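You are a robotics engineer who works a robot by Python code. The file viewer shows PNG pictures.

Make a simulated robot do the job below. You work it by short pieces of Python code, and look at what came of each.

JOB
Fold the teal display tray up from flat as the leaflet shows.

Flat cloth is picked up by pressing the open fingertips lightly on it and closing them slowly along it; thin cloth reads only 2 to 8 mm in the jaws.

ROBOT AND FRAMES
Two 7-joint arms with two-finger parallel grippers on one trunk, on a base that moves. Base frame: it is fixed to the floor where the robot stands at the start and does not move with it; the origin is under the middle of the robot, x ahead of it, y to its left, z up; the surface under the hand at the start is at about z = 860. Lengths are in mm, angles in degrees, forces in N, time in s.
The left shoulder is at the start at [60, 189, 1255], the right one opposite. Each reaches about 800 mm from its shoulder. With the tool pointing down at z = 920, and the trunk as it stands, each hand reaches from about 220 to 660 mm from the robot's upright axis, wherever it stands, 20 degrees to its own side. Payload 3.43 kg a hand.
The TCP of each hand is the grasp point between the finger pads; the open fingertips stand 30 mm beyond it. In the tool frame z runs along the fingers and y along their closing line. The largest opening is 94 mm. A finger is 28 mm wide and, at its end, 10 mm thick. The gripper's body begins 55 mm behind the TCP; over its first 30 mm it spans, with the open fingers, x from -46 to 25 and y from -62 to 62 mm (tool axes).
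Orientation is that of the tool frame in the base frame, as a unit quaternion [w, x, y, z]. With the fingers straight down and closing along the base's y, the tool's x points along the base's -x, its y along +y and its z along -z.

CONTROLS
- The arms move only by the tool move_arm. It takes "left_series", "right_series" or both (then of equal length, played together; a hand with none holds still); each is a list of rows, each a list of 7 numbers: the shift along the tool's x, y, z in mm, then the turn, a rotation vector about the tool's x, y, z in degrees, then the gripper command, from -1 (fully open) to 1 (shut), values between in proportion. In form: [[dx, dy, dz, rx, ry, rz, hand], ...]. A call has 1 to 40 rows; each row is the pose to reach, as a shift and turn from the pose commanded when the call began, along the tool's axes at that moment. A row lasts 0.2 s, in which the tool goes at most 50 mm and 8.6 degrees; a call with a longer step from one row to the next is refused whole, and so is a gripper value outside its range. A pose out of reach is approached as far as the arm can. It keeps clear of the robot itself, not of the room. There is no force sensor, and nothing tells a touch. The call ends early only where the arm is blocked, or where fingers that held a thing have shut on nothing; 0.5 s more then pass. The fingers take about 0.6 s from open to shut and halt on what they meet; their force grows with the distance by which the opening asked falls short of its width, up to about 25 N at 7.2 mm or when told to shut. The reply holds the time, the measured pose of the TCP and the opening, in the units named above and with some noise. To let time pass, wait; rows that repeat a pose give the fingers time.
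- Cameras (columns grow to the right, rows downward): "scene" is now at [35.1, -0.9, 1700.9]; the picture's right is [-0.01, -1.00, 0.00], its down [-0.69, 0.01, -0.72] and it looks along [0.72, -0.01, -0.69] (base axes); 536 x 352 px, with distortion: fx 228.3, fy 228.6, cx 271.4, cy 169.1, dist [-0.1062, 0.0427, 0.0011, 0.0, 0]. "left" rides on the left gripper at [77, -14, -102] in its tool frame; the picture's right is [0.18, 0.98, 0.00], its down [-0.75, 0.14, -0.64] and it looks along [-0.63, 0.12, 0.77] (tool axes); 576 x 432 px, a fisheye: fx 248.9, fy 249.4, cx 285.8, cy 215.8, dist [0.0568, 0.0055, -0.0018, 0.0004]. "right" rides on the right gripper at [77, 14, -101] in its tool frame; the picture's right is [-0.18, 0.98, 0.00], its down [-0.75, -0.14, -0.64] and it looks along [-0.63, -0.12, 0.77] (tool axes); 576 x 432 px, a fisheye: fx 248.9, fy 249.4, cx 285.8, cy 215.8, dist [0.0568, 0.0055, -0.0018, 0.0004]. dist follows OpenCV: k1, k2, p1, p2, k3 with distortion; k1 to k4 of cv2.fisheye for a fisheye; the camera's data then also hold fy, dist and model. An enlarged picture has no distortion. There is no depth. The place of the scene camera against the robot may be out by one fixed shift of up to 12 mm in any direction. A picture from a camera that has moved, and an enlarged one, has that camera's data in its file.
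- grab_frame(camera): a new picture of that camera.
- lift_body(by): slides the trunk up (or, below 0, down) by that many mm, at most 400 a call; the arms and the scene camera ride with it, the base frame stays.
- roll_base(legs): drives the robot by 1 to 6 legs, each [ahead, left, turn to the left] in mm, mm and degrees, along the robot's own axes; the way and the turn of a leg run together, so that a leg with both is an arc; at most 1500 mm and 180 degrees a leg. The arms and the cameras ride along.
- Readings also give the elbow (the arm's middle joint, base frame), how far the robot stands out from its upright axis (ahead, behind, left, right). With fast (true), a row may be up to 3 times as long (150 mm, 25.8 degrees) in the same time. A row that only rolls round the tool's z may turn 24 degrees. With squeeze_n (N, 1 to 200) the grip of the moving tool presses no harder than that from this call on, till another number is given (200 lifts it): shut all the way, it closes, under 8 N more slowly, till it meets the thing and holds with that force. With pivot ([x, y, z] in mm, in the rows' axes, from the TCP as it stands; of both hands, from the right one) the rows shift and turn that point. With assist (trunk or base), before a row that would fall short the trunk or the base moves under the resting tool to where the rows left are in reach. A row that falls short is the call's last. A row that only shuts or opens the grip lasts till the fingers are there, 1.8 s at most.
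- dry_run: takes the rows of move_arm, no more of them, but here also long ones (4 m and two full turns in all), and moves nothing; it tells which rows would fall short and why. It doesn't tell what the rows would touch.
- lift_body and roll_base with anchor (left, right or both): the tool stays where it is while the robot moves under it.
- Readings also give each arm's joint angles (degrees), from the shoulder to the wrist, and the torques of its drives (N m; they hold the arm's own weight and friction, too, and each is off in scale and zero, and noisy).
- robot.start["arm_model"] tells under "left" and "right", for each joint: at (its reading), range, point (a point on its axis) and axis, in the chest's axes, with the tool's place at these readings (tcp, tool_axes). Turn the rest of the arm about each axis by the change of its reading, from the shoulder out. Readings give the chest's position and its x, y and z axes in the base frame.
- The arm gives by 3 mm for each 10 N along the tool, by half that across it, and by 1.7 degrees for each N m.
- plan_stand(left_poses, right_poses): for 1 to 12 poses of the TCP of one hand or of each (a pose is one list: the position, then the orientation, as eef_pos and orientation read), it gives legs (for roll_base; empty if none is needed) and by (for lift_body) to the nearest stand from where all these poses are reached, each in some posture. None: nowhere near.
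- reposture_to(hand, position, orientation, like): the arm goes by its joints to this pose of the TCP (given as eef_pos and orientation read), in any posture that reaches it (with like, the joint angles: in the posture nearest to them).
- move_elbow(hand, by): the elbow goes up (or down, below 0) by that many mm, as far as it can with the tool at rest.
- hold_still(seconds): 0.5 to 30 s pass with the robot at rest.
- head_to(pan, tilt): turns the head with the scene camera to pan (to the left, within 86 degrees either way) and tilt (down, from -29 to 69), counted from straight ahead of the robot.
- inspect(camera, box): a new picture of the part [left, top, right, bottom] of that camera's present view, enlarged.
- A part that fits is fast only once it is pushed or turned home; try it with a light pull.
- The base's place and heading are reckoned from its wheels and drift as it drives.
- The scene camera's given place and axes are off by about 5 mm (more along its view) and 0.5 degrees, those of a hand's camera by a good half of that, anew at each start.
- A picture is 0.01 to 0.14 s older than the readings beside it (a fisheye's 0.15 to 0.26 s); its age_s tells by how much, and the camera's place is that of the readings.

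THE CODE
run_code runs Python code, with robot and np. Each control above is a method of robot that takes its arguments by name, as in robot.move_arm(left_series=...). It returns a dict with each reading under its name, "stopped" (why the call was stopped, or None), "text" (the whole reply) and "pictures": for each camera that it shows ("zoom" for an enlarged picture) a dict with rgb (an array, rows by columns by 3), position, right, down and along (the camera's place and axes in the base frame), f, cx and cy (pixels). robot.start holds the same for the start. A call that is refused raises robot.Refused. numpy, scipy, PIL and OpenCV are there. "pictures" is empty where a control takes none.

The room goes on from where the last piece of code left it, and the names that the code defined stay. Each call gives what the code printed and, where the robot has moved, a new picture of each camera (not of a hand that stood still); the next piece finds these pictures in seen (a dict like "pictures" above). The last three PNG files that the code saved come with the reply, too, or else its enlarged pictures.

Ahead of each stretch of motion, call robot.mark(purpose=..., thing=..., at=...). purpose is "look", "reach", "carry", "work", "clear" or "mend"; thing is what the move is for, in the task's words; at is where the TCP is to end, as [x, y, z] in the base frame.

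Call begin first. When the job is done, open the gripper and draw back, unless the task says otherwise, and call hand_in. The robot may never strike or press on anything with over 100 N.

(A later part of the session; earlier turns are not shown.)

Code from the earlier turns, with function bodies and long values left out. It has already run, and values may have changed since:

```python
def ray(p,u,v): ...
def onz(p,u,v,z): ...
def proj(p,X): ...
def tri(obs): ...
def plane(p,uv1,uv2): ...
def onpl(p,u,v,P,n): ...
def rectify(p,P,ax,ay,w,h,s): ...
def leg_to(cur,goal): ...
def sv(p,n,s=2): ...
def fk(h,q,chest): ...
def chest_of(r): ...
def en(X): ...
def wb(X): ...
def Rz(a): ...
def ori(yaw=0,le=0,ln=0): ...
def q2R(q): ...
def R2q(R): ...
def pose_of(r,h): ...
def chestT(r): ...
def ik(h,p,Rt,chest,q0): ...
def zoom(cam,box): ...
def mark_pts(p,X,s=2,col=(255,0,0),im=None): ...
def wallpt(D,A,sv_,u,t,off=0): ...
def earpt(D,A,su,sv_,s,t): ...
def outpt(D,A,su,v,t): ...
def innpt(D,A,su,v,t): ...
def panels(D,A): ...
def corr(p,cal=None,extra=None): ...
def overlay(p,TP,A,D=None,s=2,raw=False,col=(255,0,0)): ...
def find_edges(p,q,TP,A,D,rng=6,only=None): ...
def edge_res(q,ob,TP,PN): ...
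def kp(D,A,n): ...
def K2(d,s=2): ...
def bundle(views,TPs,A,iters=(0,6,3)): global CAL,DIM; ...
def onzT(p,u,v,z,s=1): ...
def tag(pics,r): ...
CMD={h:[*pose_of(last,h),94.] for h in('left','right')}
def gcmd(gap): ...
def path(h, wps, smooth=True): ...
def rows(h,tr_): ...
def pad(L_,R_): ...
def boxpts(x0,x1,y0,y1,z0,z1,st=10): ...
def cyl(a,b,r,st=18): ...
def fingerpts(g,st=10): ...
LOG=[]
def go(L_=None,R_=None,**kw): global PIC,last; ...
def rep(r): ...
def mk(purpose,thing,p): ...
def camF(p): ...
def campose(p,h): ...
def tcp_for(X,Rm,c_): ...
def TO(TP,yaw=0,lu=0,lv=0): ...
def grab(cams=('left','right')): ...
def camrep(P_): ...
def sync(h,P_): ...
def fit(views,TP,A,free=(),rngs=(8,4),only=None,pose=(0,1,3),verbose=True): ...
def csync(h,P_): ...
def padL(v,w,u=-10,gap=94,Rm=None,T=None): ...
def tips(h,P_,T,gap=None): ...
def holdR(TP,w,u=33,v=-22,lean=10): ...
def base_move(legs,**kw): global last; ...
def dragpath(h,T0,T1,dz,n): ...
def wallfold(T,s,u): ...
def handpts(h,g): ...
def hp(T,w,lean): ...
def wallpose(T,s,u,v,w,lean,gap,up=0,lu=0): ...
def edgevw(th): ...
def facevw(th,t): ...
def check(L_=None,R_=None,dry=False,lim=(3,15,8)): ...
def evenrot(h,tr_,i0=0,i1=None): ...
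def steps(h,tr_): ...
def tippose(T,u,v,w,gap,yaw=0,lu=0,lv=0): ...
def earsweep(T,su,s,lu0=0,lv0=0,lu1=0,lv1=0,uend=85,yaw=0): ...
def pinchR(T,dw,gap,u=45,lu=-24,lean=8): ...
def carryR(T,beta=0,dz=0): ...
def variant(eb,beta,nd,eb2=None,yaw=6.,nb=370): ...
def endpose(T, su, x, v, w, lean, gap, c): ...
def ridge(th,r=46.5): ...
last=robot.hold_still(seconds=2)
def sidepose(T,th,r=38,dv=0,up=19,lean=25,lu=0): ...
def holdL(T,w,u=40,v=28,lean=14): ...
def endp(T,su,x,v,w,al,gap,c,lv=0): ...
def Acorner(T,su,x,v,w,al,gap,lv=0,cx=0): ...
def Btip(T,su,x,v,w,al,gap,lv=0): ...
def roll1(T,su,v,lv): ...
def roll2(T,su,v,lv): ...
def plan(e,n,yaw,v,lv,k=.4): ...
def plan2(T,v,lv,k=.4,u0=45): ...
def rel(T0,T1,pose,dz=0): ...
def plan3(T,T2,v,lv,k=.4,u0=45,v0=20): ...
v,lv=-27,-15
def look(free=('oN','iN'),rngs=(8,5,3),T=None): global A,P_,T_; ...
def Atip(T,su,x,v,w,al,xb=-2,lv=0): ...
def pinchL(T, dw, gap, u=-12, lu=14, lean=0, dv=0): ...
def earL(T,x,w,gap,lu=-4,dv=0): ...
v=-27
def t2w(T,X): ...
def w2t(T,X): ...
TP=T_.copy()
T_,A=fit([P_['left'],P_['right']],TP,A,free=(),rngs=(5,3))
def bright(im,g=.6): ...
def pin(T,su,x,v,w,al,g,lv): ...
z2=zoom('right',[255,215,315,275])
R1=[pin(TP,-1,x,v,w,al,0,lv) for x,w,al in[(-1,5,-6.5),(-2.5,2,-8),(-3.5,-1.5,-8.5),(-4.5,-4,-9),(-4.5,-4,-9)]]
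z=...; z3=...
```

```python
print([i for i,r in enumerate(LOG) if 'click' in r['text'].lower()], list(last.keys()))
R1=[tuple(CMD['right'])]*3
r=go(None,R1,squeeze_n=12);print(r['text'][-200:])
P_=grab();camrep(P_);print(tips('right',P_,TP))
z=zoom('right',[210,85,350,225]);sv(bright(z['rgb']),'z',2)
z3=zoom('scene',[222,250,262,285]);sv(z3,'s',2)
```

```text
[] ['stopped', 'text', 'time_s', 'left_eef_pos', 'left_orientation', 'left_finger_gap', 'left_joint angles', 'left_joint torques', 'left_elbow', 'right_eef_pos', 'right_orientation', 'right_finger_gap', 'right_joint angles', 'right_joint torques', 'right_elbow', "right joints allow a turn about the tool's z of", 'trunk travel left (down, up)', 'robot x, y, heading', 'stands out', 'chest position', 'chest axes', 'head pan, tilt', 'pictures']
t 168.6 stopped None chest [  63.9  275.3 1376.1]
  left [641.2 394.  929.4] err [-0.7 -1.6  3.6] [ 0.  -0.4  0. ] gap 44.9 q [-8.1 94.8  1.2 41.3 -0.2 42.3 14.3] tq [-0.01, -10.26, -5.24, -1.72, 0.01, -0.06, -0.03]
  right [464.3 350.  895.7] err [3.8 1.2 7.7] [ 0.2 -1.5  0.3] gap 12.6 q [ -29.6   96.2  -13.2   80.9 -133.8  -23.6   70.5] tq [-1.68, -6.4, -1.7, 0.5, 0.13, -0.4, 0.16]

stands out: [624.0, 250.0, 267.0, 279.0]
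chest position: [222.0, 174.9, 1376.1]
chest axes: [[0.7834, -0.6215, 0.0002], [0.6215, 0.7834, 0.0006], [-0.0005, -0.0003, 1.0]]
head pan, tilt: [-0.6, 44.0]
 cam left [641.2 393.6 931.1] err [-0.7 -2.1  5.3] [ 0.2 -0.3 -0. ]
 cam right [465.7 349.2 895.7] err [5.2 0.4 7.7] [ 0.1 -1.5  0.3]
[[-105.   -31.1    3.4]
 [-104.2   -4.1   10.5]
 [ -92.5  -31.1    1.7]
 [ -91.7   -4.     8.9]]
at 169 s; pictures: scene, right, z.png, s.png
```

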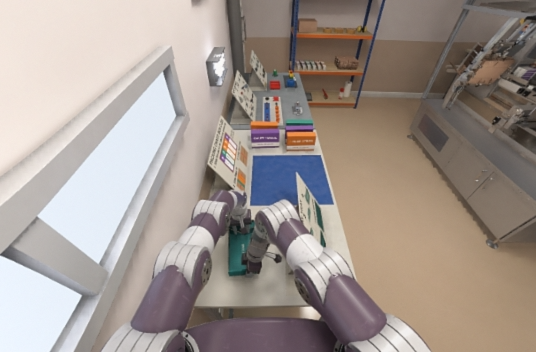

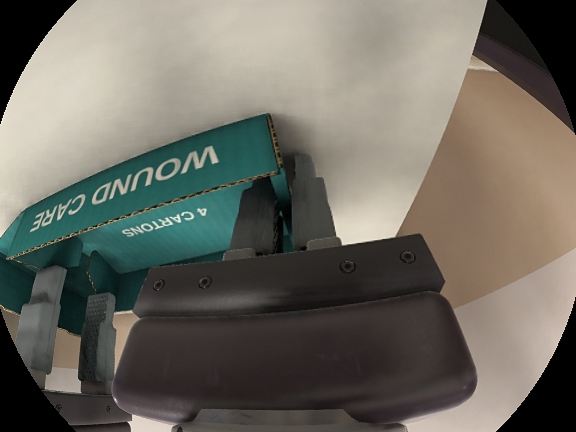

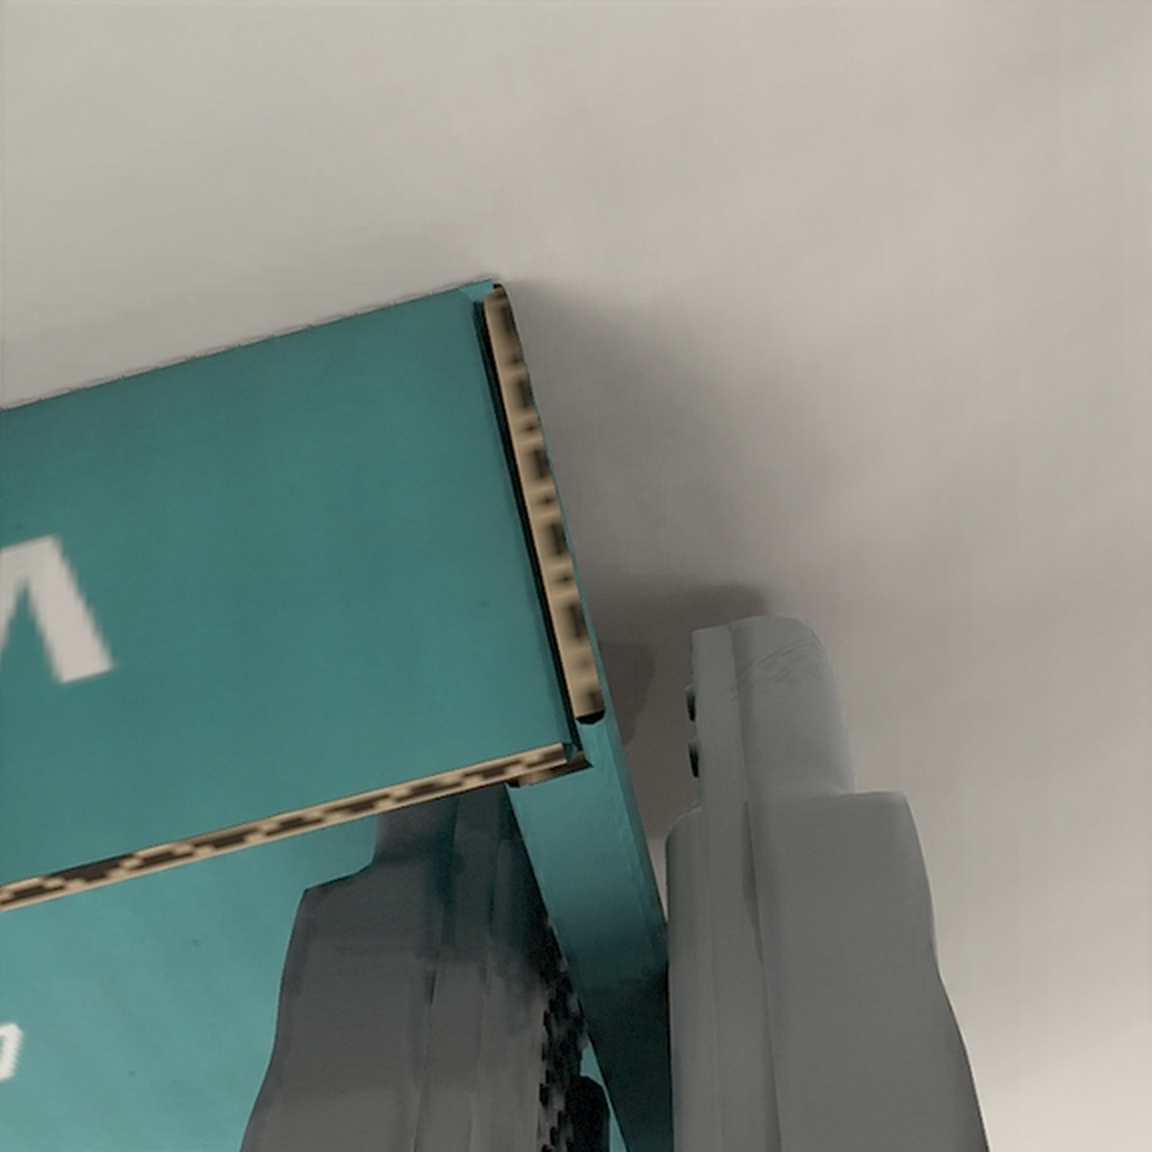

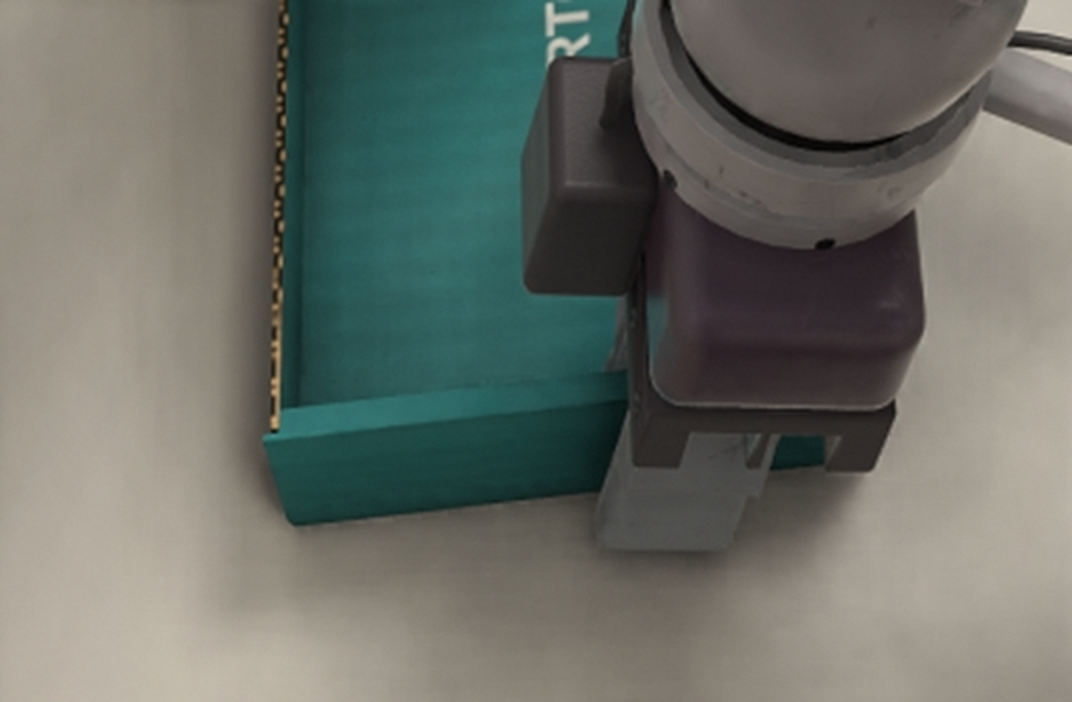

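```python
A.update(wL=92,wR=92,oN=90,iN=180,eFL=101,eFR=101,oF=44,iF=76)
T_,A=fit([P_['left'],P_['right']],TP,A,free=(),rngs=(4,3));print(T_)
TP=np.array([558.3,384.7,860.8,6.3])
vL,lvL=20,13
def farroll(T):
    a=[Atip(T,1,x,vL,w,al,xb,lvL) for x,w,al,xb in[(-42,42,18,-62),(-32,42,18,-52),(-20,45,19,-41),(-6,47,20,-28),(8,49,21,-16),(22,50,22,-7),(32,48,22,-3),(35,41,21,-2),(32,31,18,-2)]]
    b=[Atip(T,1,x,vL,w,al,xb,lvL) for x,w,al,xb in[(27,21,14,-1.5),(22,13,9,-1.2),(20,8.5,4,-1.4),(18.5,6,-2,-4.3),(16.5,5,-7,-7.3)]]
    c=[pin(T,1,x,vL,w,al,g,lvL) for x,w,al,g in[(2.5,6,-7,17),(0.5,6.5,-6,0),(-.3,7,-5.5,0),(-1,7,-6,0),(-3,-3,-8,0)]]
    return a,b,c
def plan4(T2):
    pR,RR_=campose(P_['right'],'right');hold=(pR+[-1.2,-.3,-1.],RR_,0.)
    ss=((1-np.cos(np.linspace(0,np.pi,10)))/2)[1:]
    R1=path('right',[(2,*hold)])+[hold]+[rel(TP,TP+(T2-TP)*s,hold,1.5*np.sin(np.pi*s)**.3 if s<1 else .5) for s in ss]
    a,b,c=farroll(T2);p0=CMD['left'][0]
    L1=path('left',[(1,p0+[0,0,14],None,45),(2,p0+[-4,2,52],None,45),(9,a[0][0]+[12,0,36],None,25),(3,*a[0])])
    L1=L1[:1]+evenrot('left',L1,1,14)[1:]
    return L1,R1,a,b,c
for T2 in[[410,385,860.8,6.3],[400,380,860.8,6.3]]:
    L1,R1,a,b,c=plan4(np.array(T2));print(T2,steps('left',L1+a[1:]+b+c),steps('right',R1));check(L1+a[1:]+b+c,R1,dry=True)
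```

```text
fit [556.6 383.2 860.8   6.5] {} n 21 med 0.55
[556.6 383.2 860.8   6.5]
[410, 385, 860.8, 6.3] (np.float64(23.011120030007024), np.float64(6.435444819711032)) (np.float64(25.752077439576883), np.float64(0.7620040066258381))
33 rows {'hands': (17, 2, (513, 379, 1077)), 'leaf': (51, 0), 'wall': (42, 12), 'ik': (2.0, 14), 'dq': (26, 26)} {'left': array([  -1.7,   63.5,   52.8,   53.4,   86.5,   11.9, -168.5]), 'right': array([-43.3,  80.3,  11.4,  96.6, -55.9, -19.9,   2.6])}
every row is in reach
[400, 380, 860.8, 6.3] (np.float64(23.010663915362613), np.float64(6.435444819711032)) (np.float64(27.50061973775356), np.float64(0.7620040066258381))
33 rows {'hands': (17, 2, (513, 379, 1077)), 'leaf': (51, 0), 'wall': (44, 12), 'ik': (0.0, 32), 'dq': (18, 26)} {'left': array([  -2.6,   57.4,   69.4,   38.6,   67.9,   12.6, -148.6]), 'right': array([-43.9,  78.8,  14.6,  96.8, -51.5, -21.1,  -1.4])}
every row is in reach
at 169 s; pictures: scene
```

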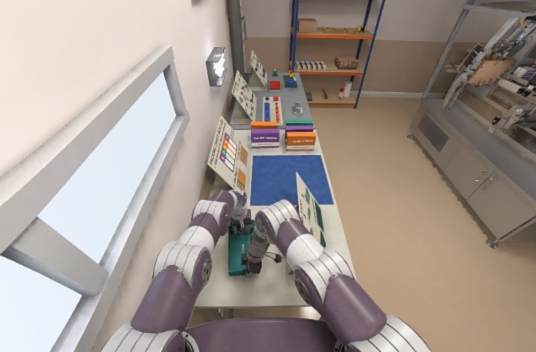

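```python
T2=np.array([403,382,860.8,6.3])
L1,R1,a,b,c=plan4(T2);p0=CMD['left'][0]
L1=path('left',[(1,p0+[0,0,14],None,45),(2,p0+[-4,2,55],None,45),(8,a[0][0]+[14,0,42],None,25),(3,a[0][0]+[3,0,0],*a[0][1:])])
L1=L1[:1]+evenrot('left',L1,1,13)[1:]
print(steps('left',L1))
if check(L1,R1,dry=True,lim=(2,15,8)):
    mk('carry','teal display tray',R1[-1][0])
    go(L1,R1)
    A.update(wL=87,wR=87,eFL=90,eFR=90)
    look(free=('wL','wR','oF','iF','eFL','eFR'),rngs=(8,5,3),T=T2)
```

```text
(np.float64(24.617173989863936), np.float64(6.93047903661189))
14 rows {'hands': (18, 0, (527, 338, 1044)), 'leaf': (51, 0), 'wall': (43, 12), 'ik': (0.1, 13), 'dq': (19, 13)} {'left': array([  0.3,  98.8, -10. ,  56.4,  18.6,  53. , -95.8]), 'right': array([-43.8,  79.3,  13.5,  96.8, -52.8, -20.7,  -0.1])}
every row is in reach
t 172.1 stopped None chest [  67.1  278.1 1370.8]
  left [563.  418.4 928.8] err [-2.1  1.7 -0.7] [0.1 0.2 0.2] gap 20.7 q [  0.   89.2   6.3  50.4  18.8  52.4 -95.7] tq [0.03, -14.94, -8.14, -3.04, 0.1, 0.53, 0.0]
  right [309.4 346.5 895.8] err [0.2 0.3 0.6] [ 0.2 -0.8 -0.1] gap 11.9 q [-44.2  83.3   2.7 105.8 -45.5 -22.5  -7.3] tq [0.08, -13.47, -4.96, 0.19, -0.05, -0.19, 0.09]
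 cam left [562.4 416.5 928.5] err [-2.7 -0.2 -1. ] [ 0.1  0.1 -0. ]
 cam right [310.  346.5 896.5] err [0.8 0.3 1.3] [ 0.1 -0.8 -0.1]
fit [402.2 384.2 860.8   5.7] {'wL': 94.5, 'wR': 89.0, 'oF': 39.0, 'iF': 74.8, 'eFL': 78.1, 'eFR': 89.7} n 85 med 0.94
[[162.3  23.1  33.7]
 [164.5  -4.1  39.7]
 [142.7  22.9  40.2]
 [144.9  -4.3  46.1]]
[[-105.1  -34.3    4.1]
 [-104.7   -7.2   11.2]
 [ -93.3  -34.1    2.7]
 [ -92.9   -7.     9.8]]
at 172 s; pictures: scene, right, left, l.png, r.png
```

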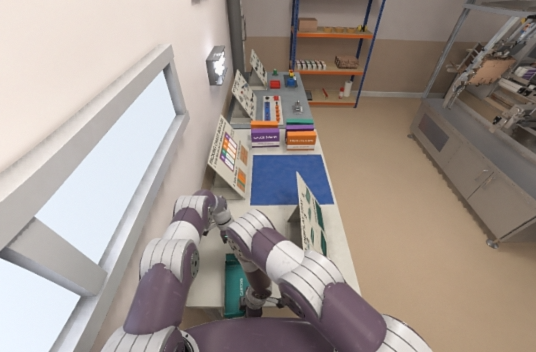

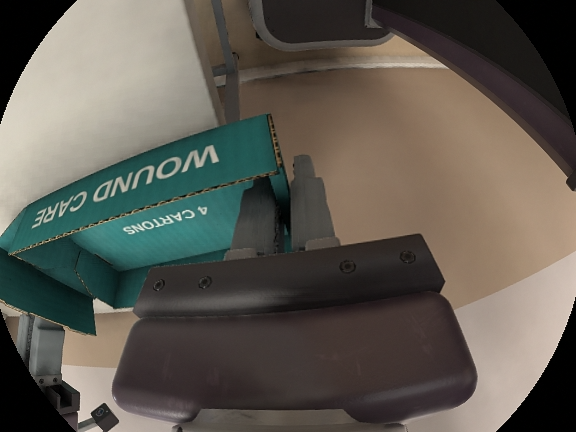

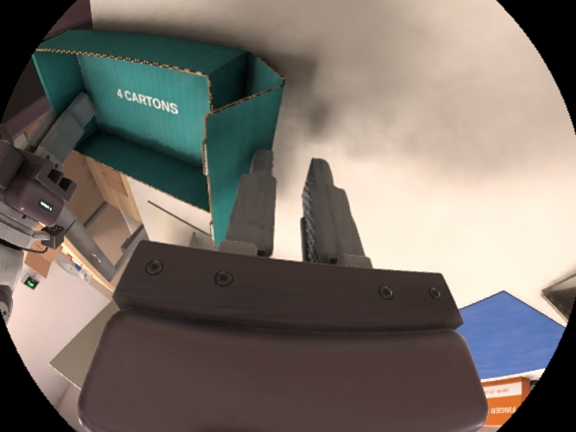

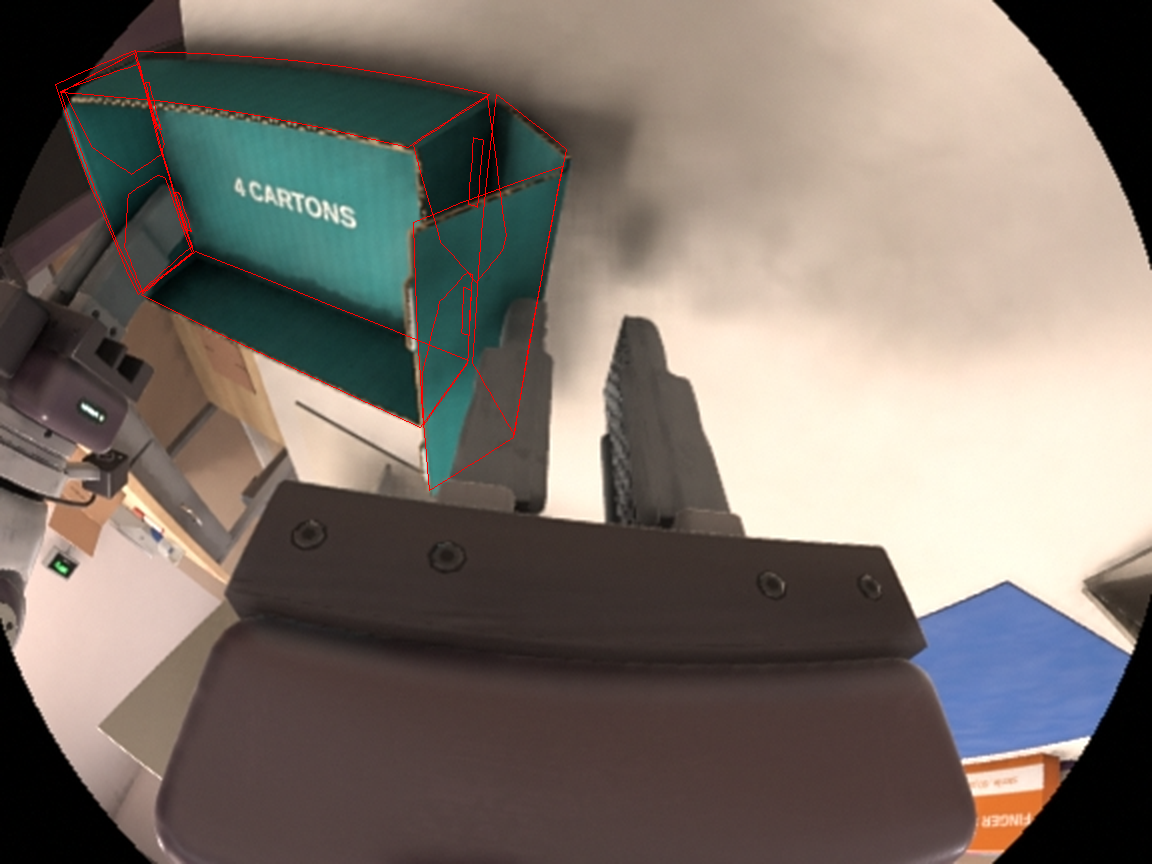

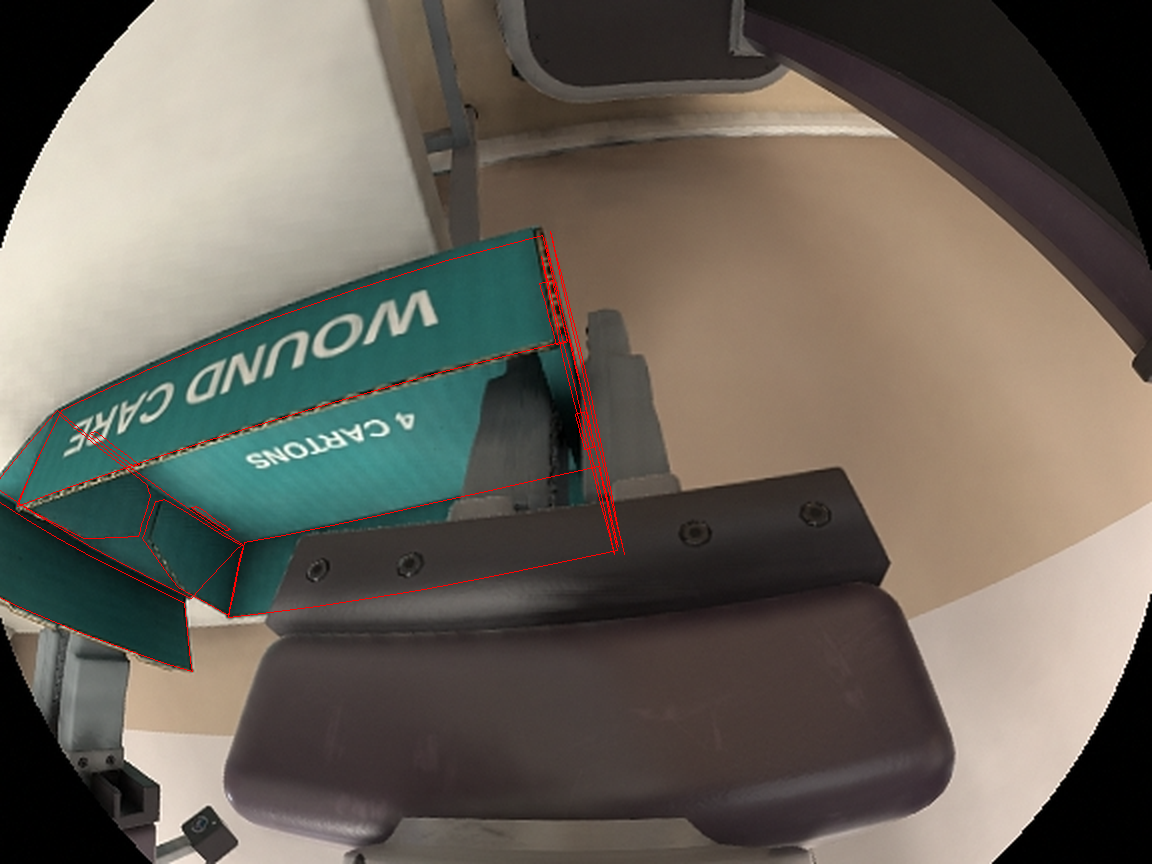

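```python
z=zoom('left',[25,25,125,125]);z2=zoom('left',[180,30,310,160]);z3=zoom('right',[10,220,130,340])
sv(bright(z['rgb']),'z',2);sv(np.hstack([bright(z2['rgb']),bright(z3['rgb'])]),'z2',1.6)
```

```text
at 172 s; pictures: z.png, z2.png
```

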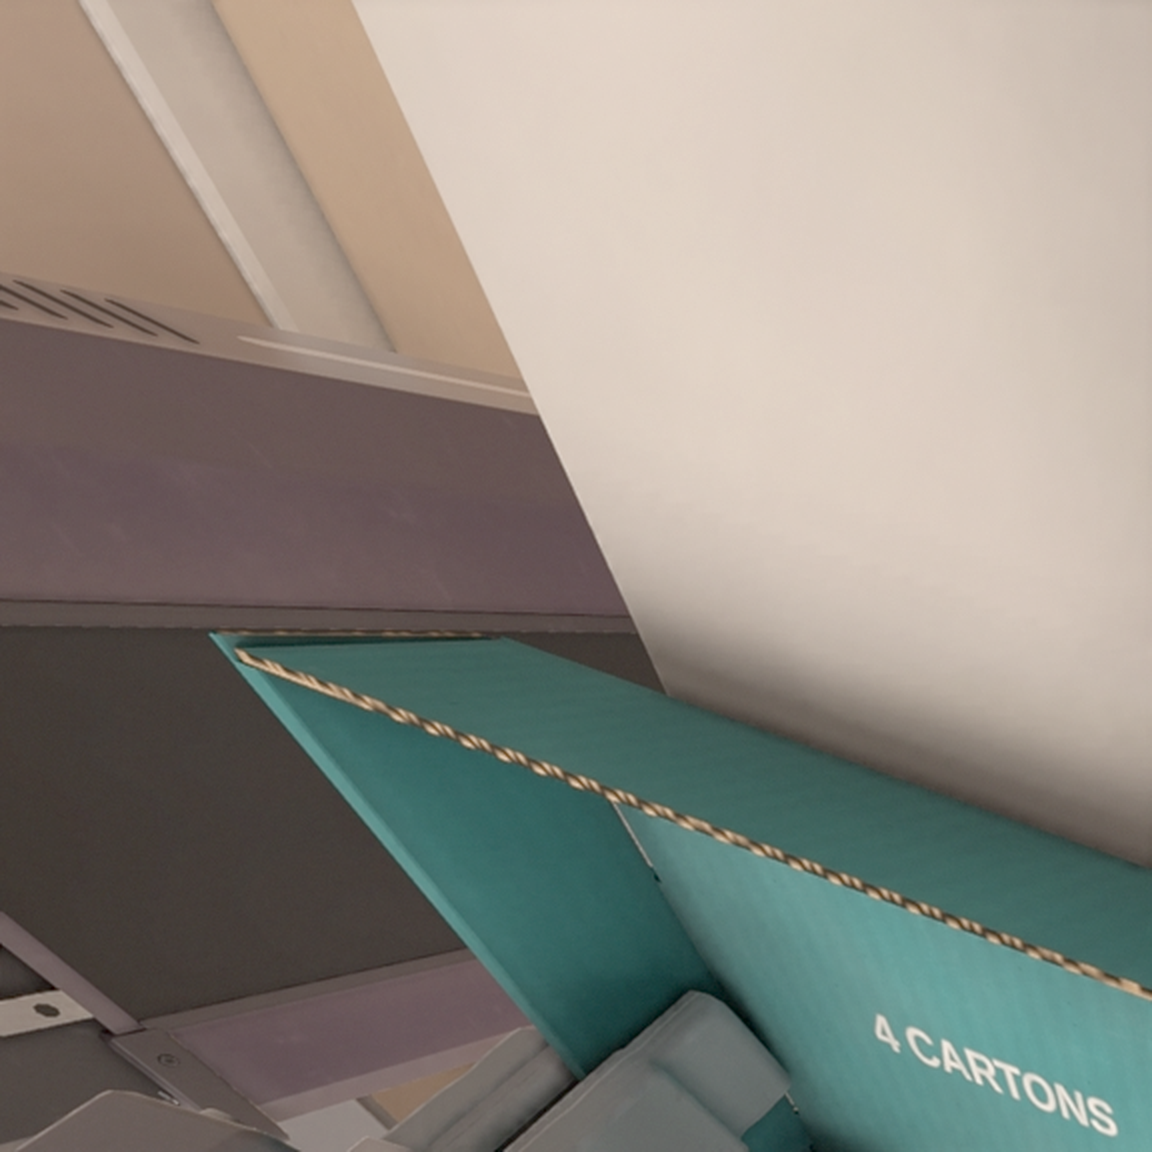

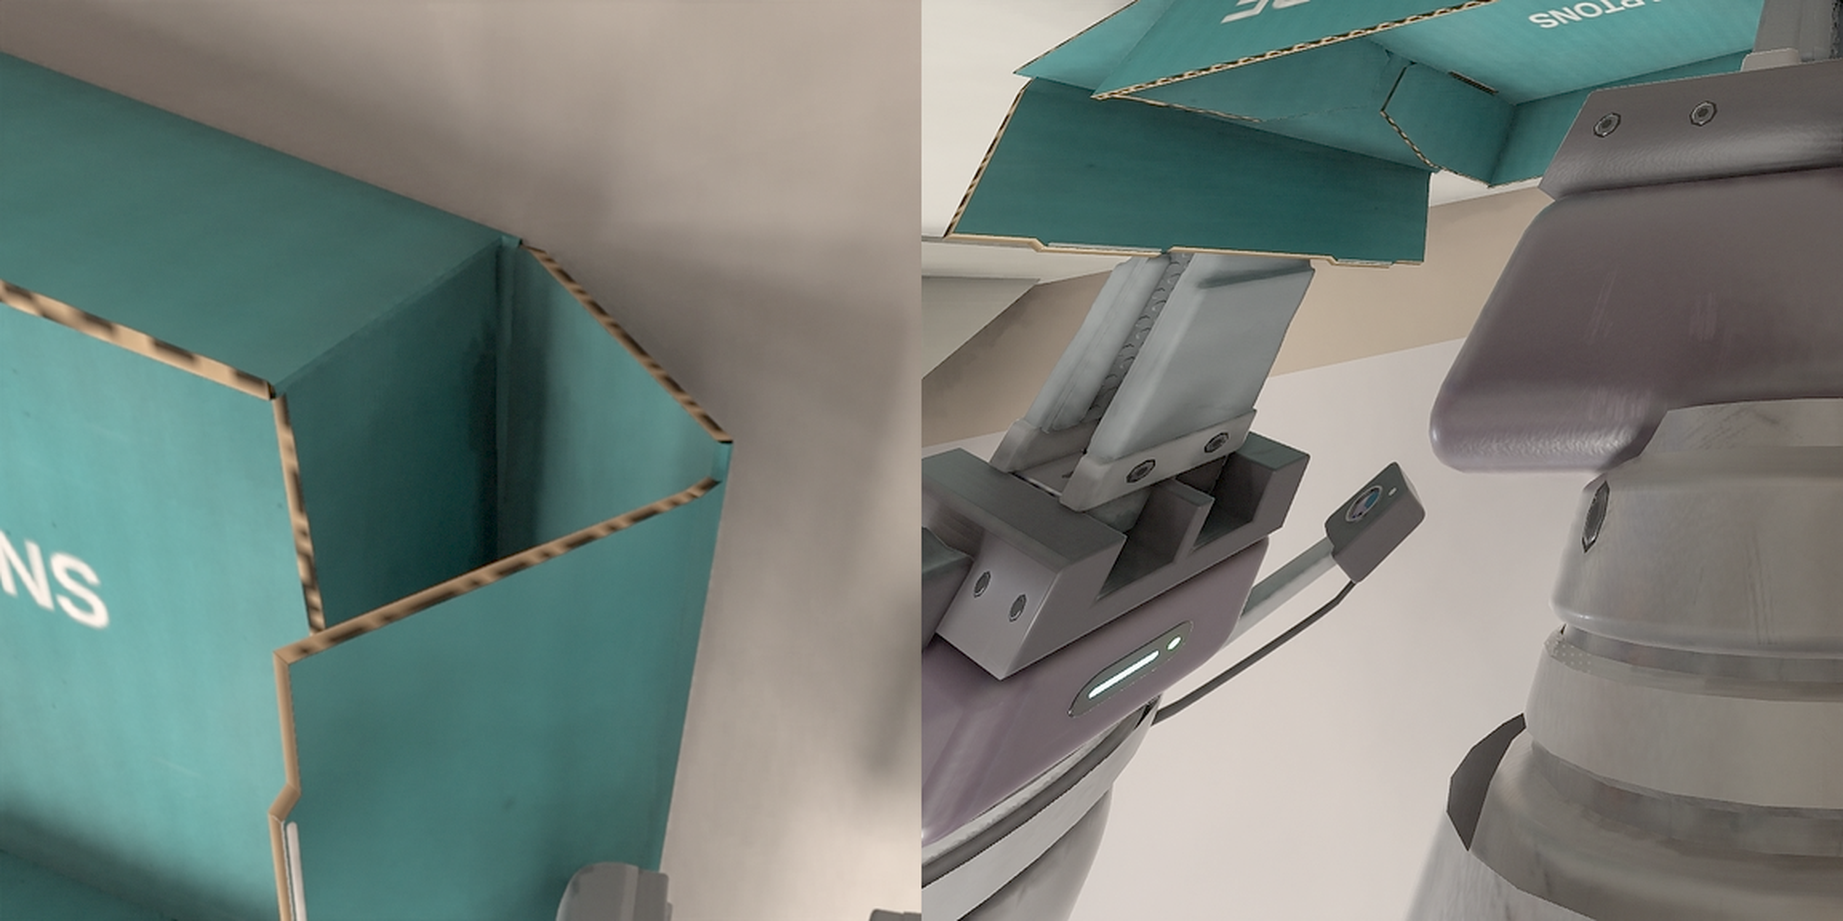

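```python
z2['kp']=K2({'cutFL':(508,240),'wallFL':(272,392),'outFL':(725,440),'flapFL':(280,655)},1.6)
z['kp']=K2({'wallNL':(240,655),'outNL':(214,634),'cutNL':(500,638)},2)
A.update(wL=91,wR=90,eFL=88,eFR=88)
T5,A=fit([z,z2],np.r_[T_[:4],.3],A,free=('wL','oF','iF'),rngs=(0,),pose=(0,1,3,4));print(tips('left',P_,T5))
TF=T5[:4].copy()
a,b,c=farroll(TF)
L1=a[1:]
print(steps('left',L1),[round(r[2]) for r in L1])
if check(L1+b+c,dry=True,lim=(2,15,8)):
    mk('work','far end wall of the tray',L1[-1][0])
    go(L1)
    P_=grab();camrep(P_);A.update(oF=90,iF=118);print(tips('left',P_,TF))
    overlay(P_['left'],TF,A).save('l.png');overlay(P_['right'],TF,A).save('r.png')
    z=zoom('left',[200,75,380,265]);sv(bright(z['rgb']),'z',2)
```

```text
fit [405.1 381.  860.8   6.1   0.3] {'wL': 91.6, 'oF': 40.7, 'iF': 76.6} n 21 med 0.3
[[159.7  25.4  34.1]
 [161.7  -1.9  40. ]
 [140.   25.4  40.4]
 [142.   -1.9  46.3]]
(np.float64(13.060423245271728), np.float64(3.0000000000000018)) [21, 22, 23, 26, 31, 38, 40, 36]
18 rows {'hands': (19, 17, (376, 378, 1295)), 'leaf': (80, 0), 'wall': (41, 10), 'ik': (0.0, 17), 'dq': (18, 11)} {'left': array([  -2.9,   56.5,   67.8,   41.3,   69.2,   12.4, -149.9]), 'right': array([-43.8,  84.1,   2. , 105.4, -48.6, -22. ,  -4.6])}
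every row is in reach
t 174.2 stopped None chest [  67.2  278.1 1370.7]
  left [496.3 407.  914.7] err [-1.4 -1.1 -1.5] [ 0.1 -0.1  0.1] gap 35.5 q [  -1.1   78.6   17.4   65.8   25.4   37.2 -103.7] tq [-0.25, -13.54, -5.71, -0.5, 0.1, 1.14, -0.01]
  right [309.1 346.2 895.5] err [-0.1 -0.   0.3] [ 0.2 -0.8  0. ] gap 11.9 q [-44.2  83.3   2.8 105.9 -45.5 -22.6  -7.5] tq [0.25, -14.68, -5.97, -0.41, 0.04, -0.36, 0.16]
 cam left [496.2 406.5 914.8] err [-1.5 -1.5 -1.4] [ 0.  -0.1 -0. ]
 cam right [309.6 346.2 896.2] err [ 0.4 -0.   1. ] [ 0.1 -0.7 -0. ]
[[100.2  22.5  17.8]
 [102.2  -4.7  23.8]
 [ 66.5  22.6  28.7]
 [ 68.4  -4.7  34.7]]
at 174 s; pictures: scene, left, l.png, r.png, z.png
```

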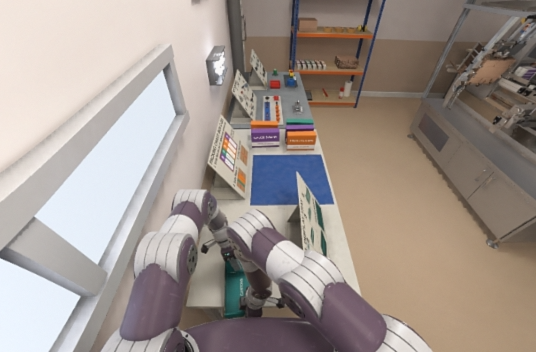

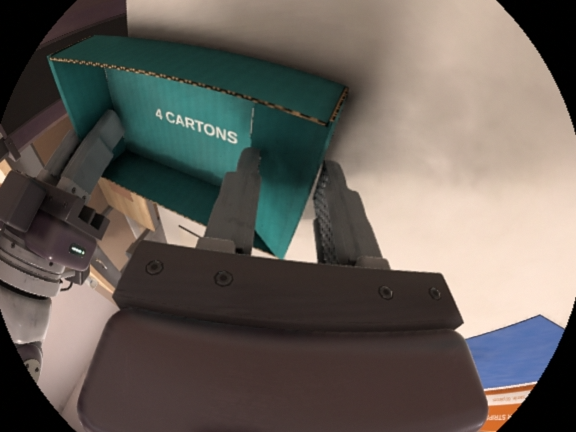

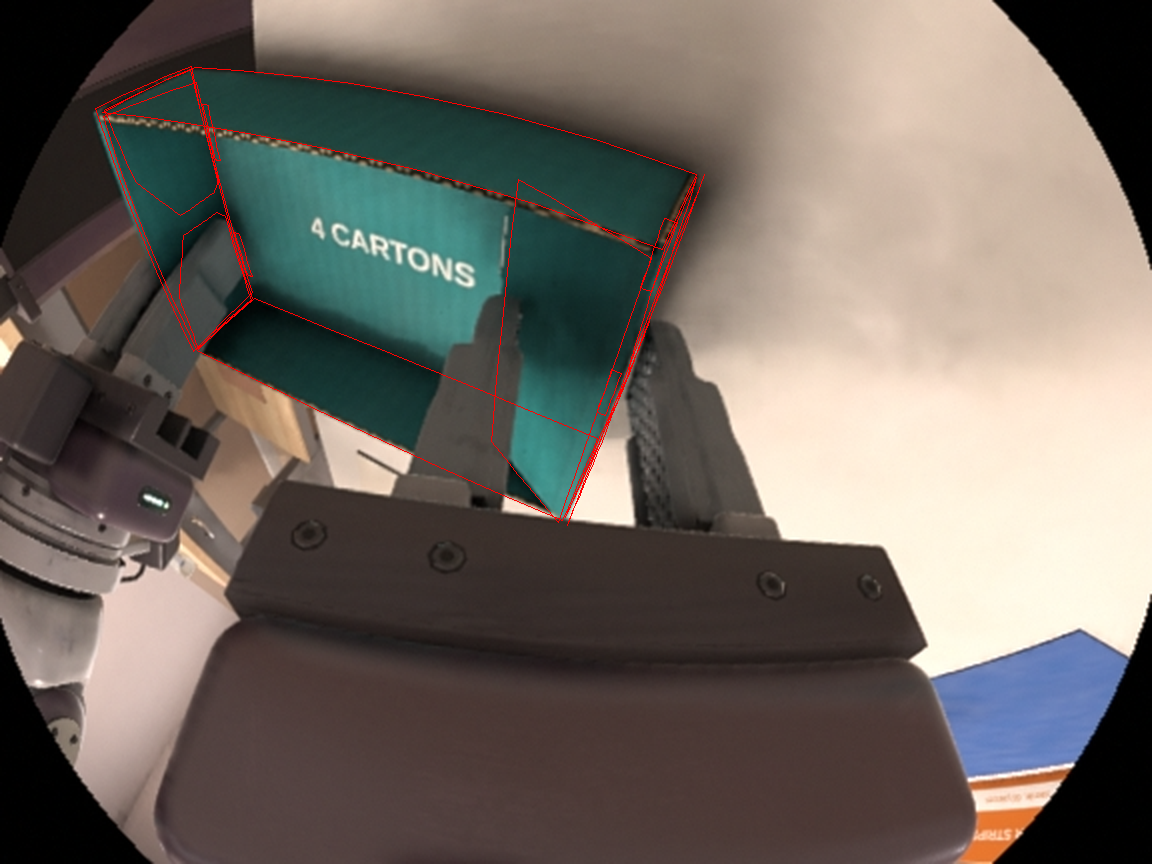

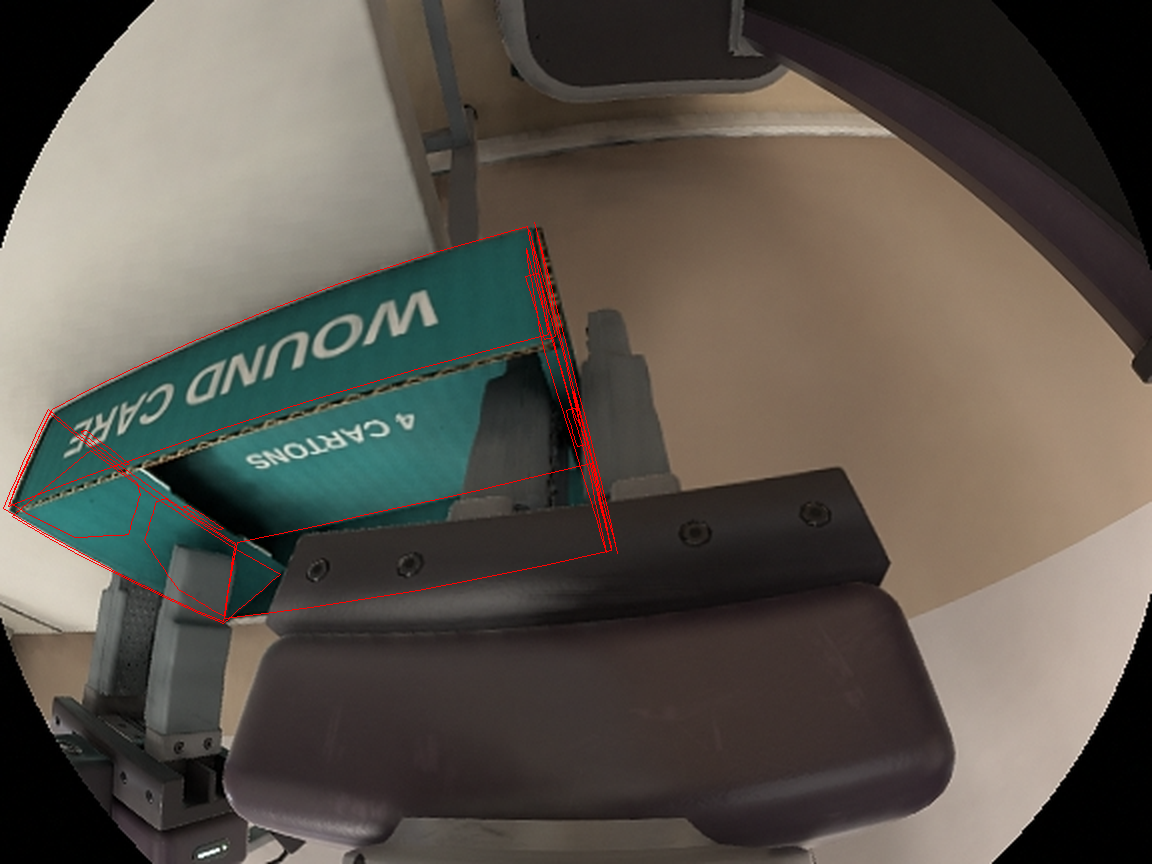

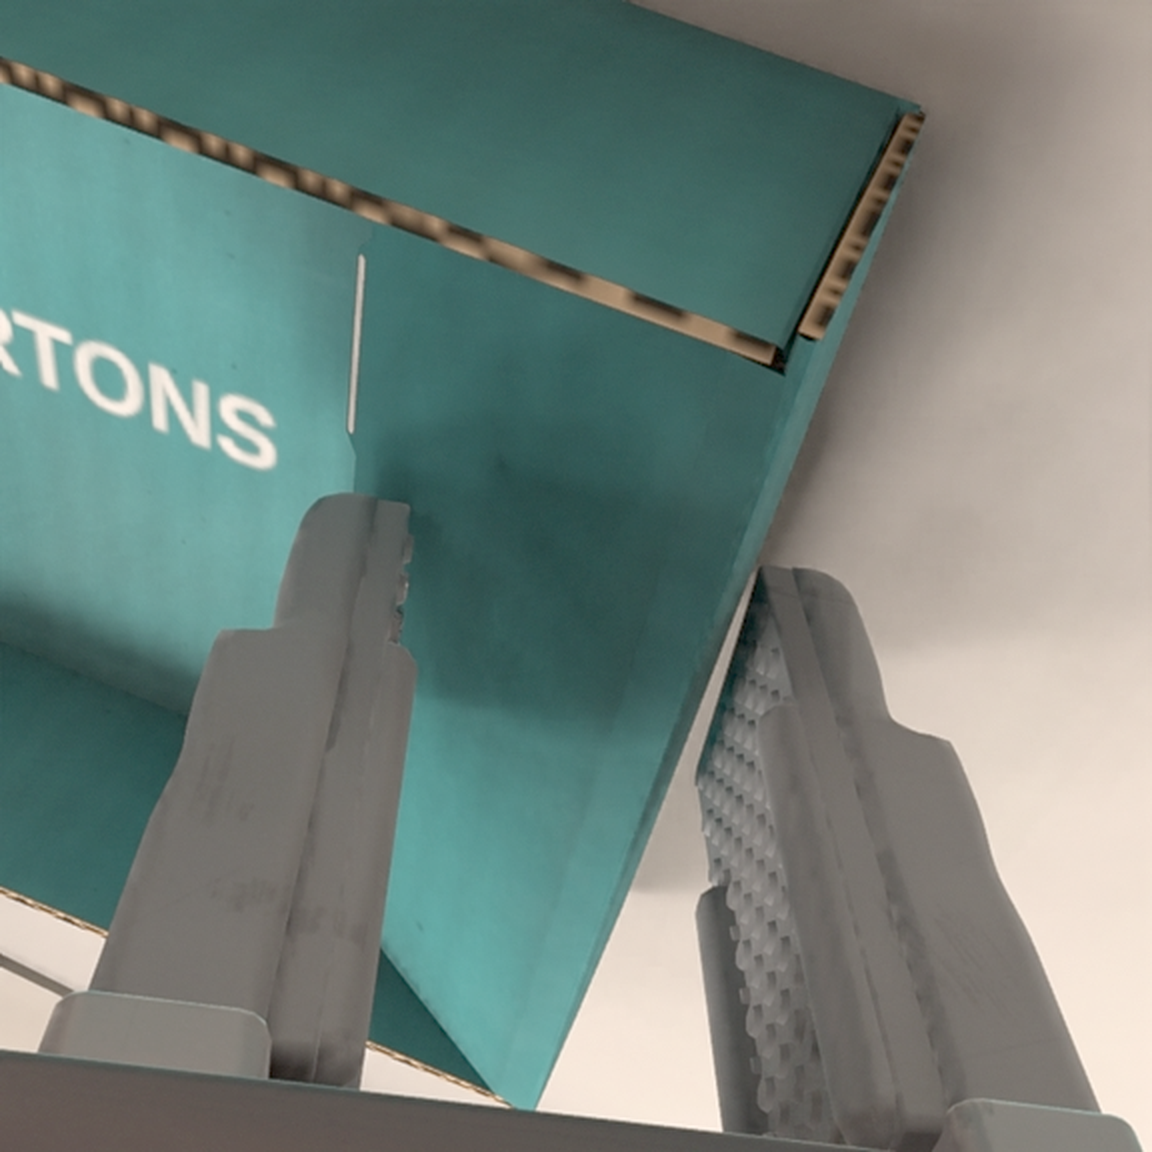

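```python
TC=TF+[.5,0,1.4,0]
a,b,c=farroll(TC)
L1=b+c[:4]
print(steps('left',L1),[round(r[2]) for r in L1])
if check(L1,dry=True,lim=(2,15,8)):
    mk('work','far inner wall of the tray',L1[-1][0])
    go(L1)
    P_=grab();camrep(P_);A.update(oF=90,iF=180);print(tips('left',P_,TF))
    z=zoom('left',[220,85,360,225]);sv(bright(z['rgb']),'z',2)
    z3=zoom('right',[30,200,130,300]);sv(bright(z3['rgb']),'z2',2)
```

```text
(np.float64(6.057234400191821), np.float64(6.0)) [29, 23, 21, 23, 24, 17, 0, 0, 0]
9 rows {'hands': (22, 4, (374, 376, 1311)), 'leaf': (80, 0), 'wall': (41, 2), 'ik': (0.0, 8), 'dq': (18, 3)} {'left': array([  -2.7,   55.7,   62.7,   48.1,   65.3,   13.1, -146. ]), 'right': array([-43.8,  84.1,   2.1, 105.4, -48.6, -22.1,  -4.7])}
every row is in reach
t 176.5 stopped None chest [  65.8  276.3 1371.8]
  left [499.  407.1 900.3] err [-2.1 -1.3 -0.2] [-0.   0.5  0.2] gap 10.5 q [  -2.6   57.7   56.9   54.1   72.6   12.6 -153.3] tq [-0.28, -11.18, -5.24, -1.07, -0.09, 0.11, -0.19]
  right [309.8 346.3 894.8] err [ 0.6  0.1 -0.4] [ 0.2 -0.8  0. ] gap 12.0 q [-44.2  83.5   2.7 105.7 -45.8 -22.4  -7.2] tq [0.28, -14.77, -6.42, -0.71, 0.09, -0.25, 0.17]
 cam left [499.7 408.3 901.5] err [-1.5 -0.1  1. ] [-0.1  0.6  0.2]
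 cam right [309.9 345.5 895.2] err [ 0.7 -0.7  0. ] [ 0.  -0.7  0. ]
[[105.2  23.9   9. ]
 [104.7  -3.3  15.3]
 [ 94.7  23.9   8. ]
 [ 94.2  -3.4  14.3]]
at 177 s; pictures: scene, left, z.png, z2.png
```

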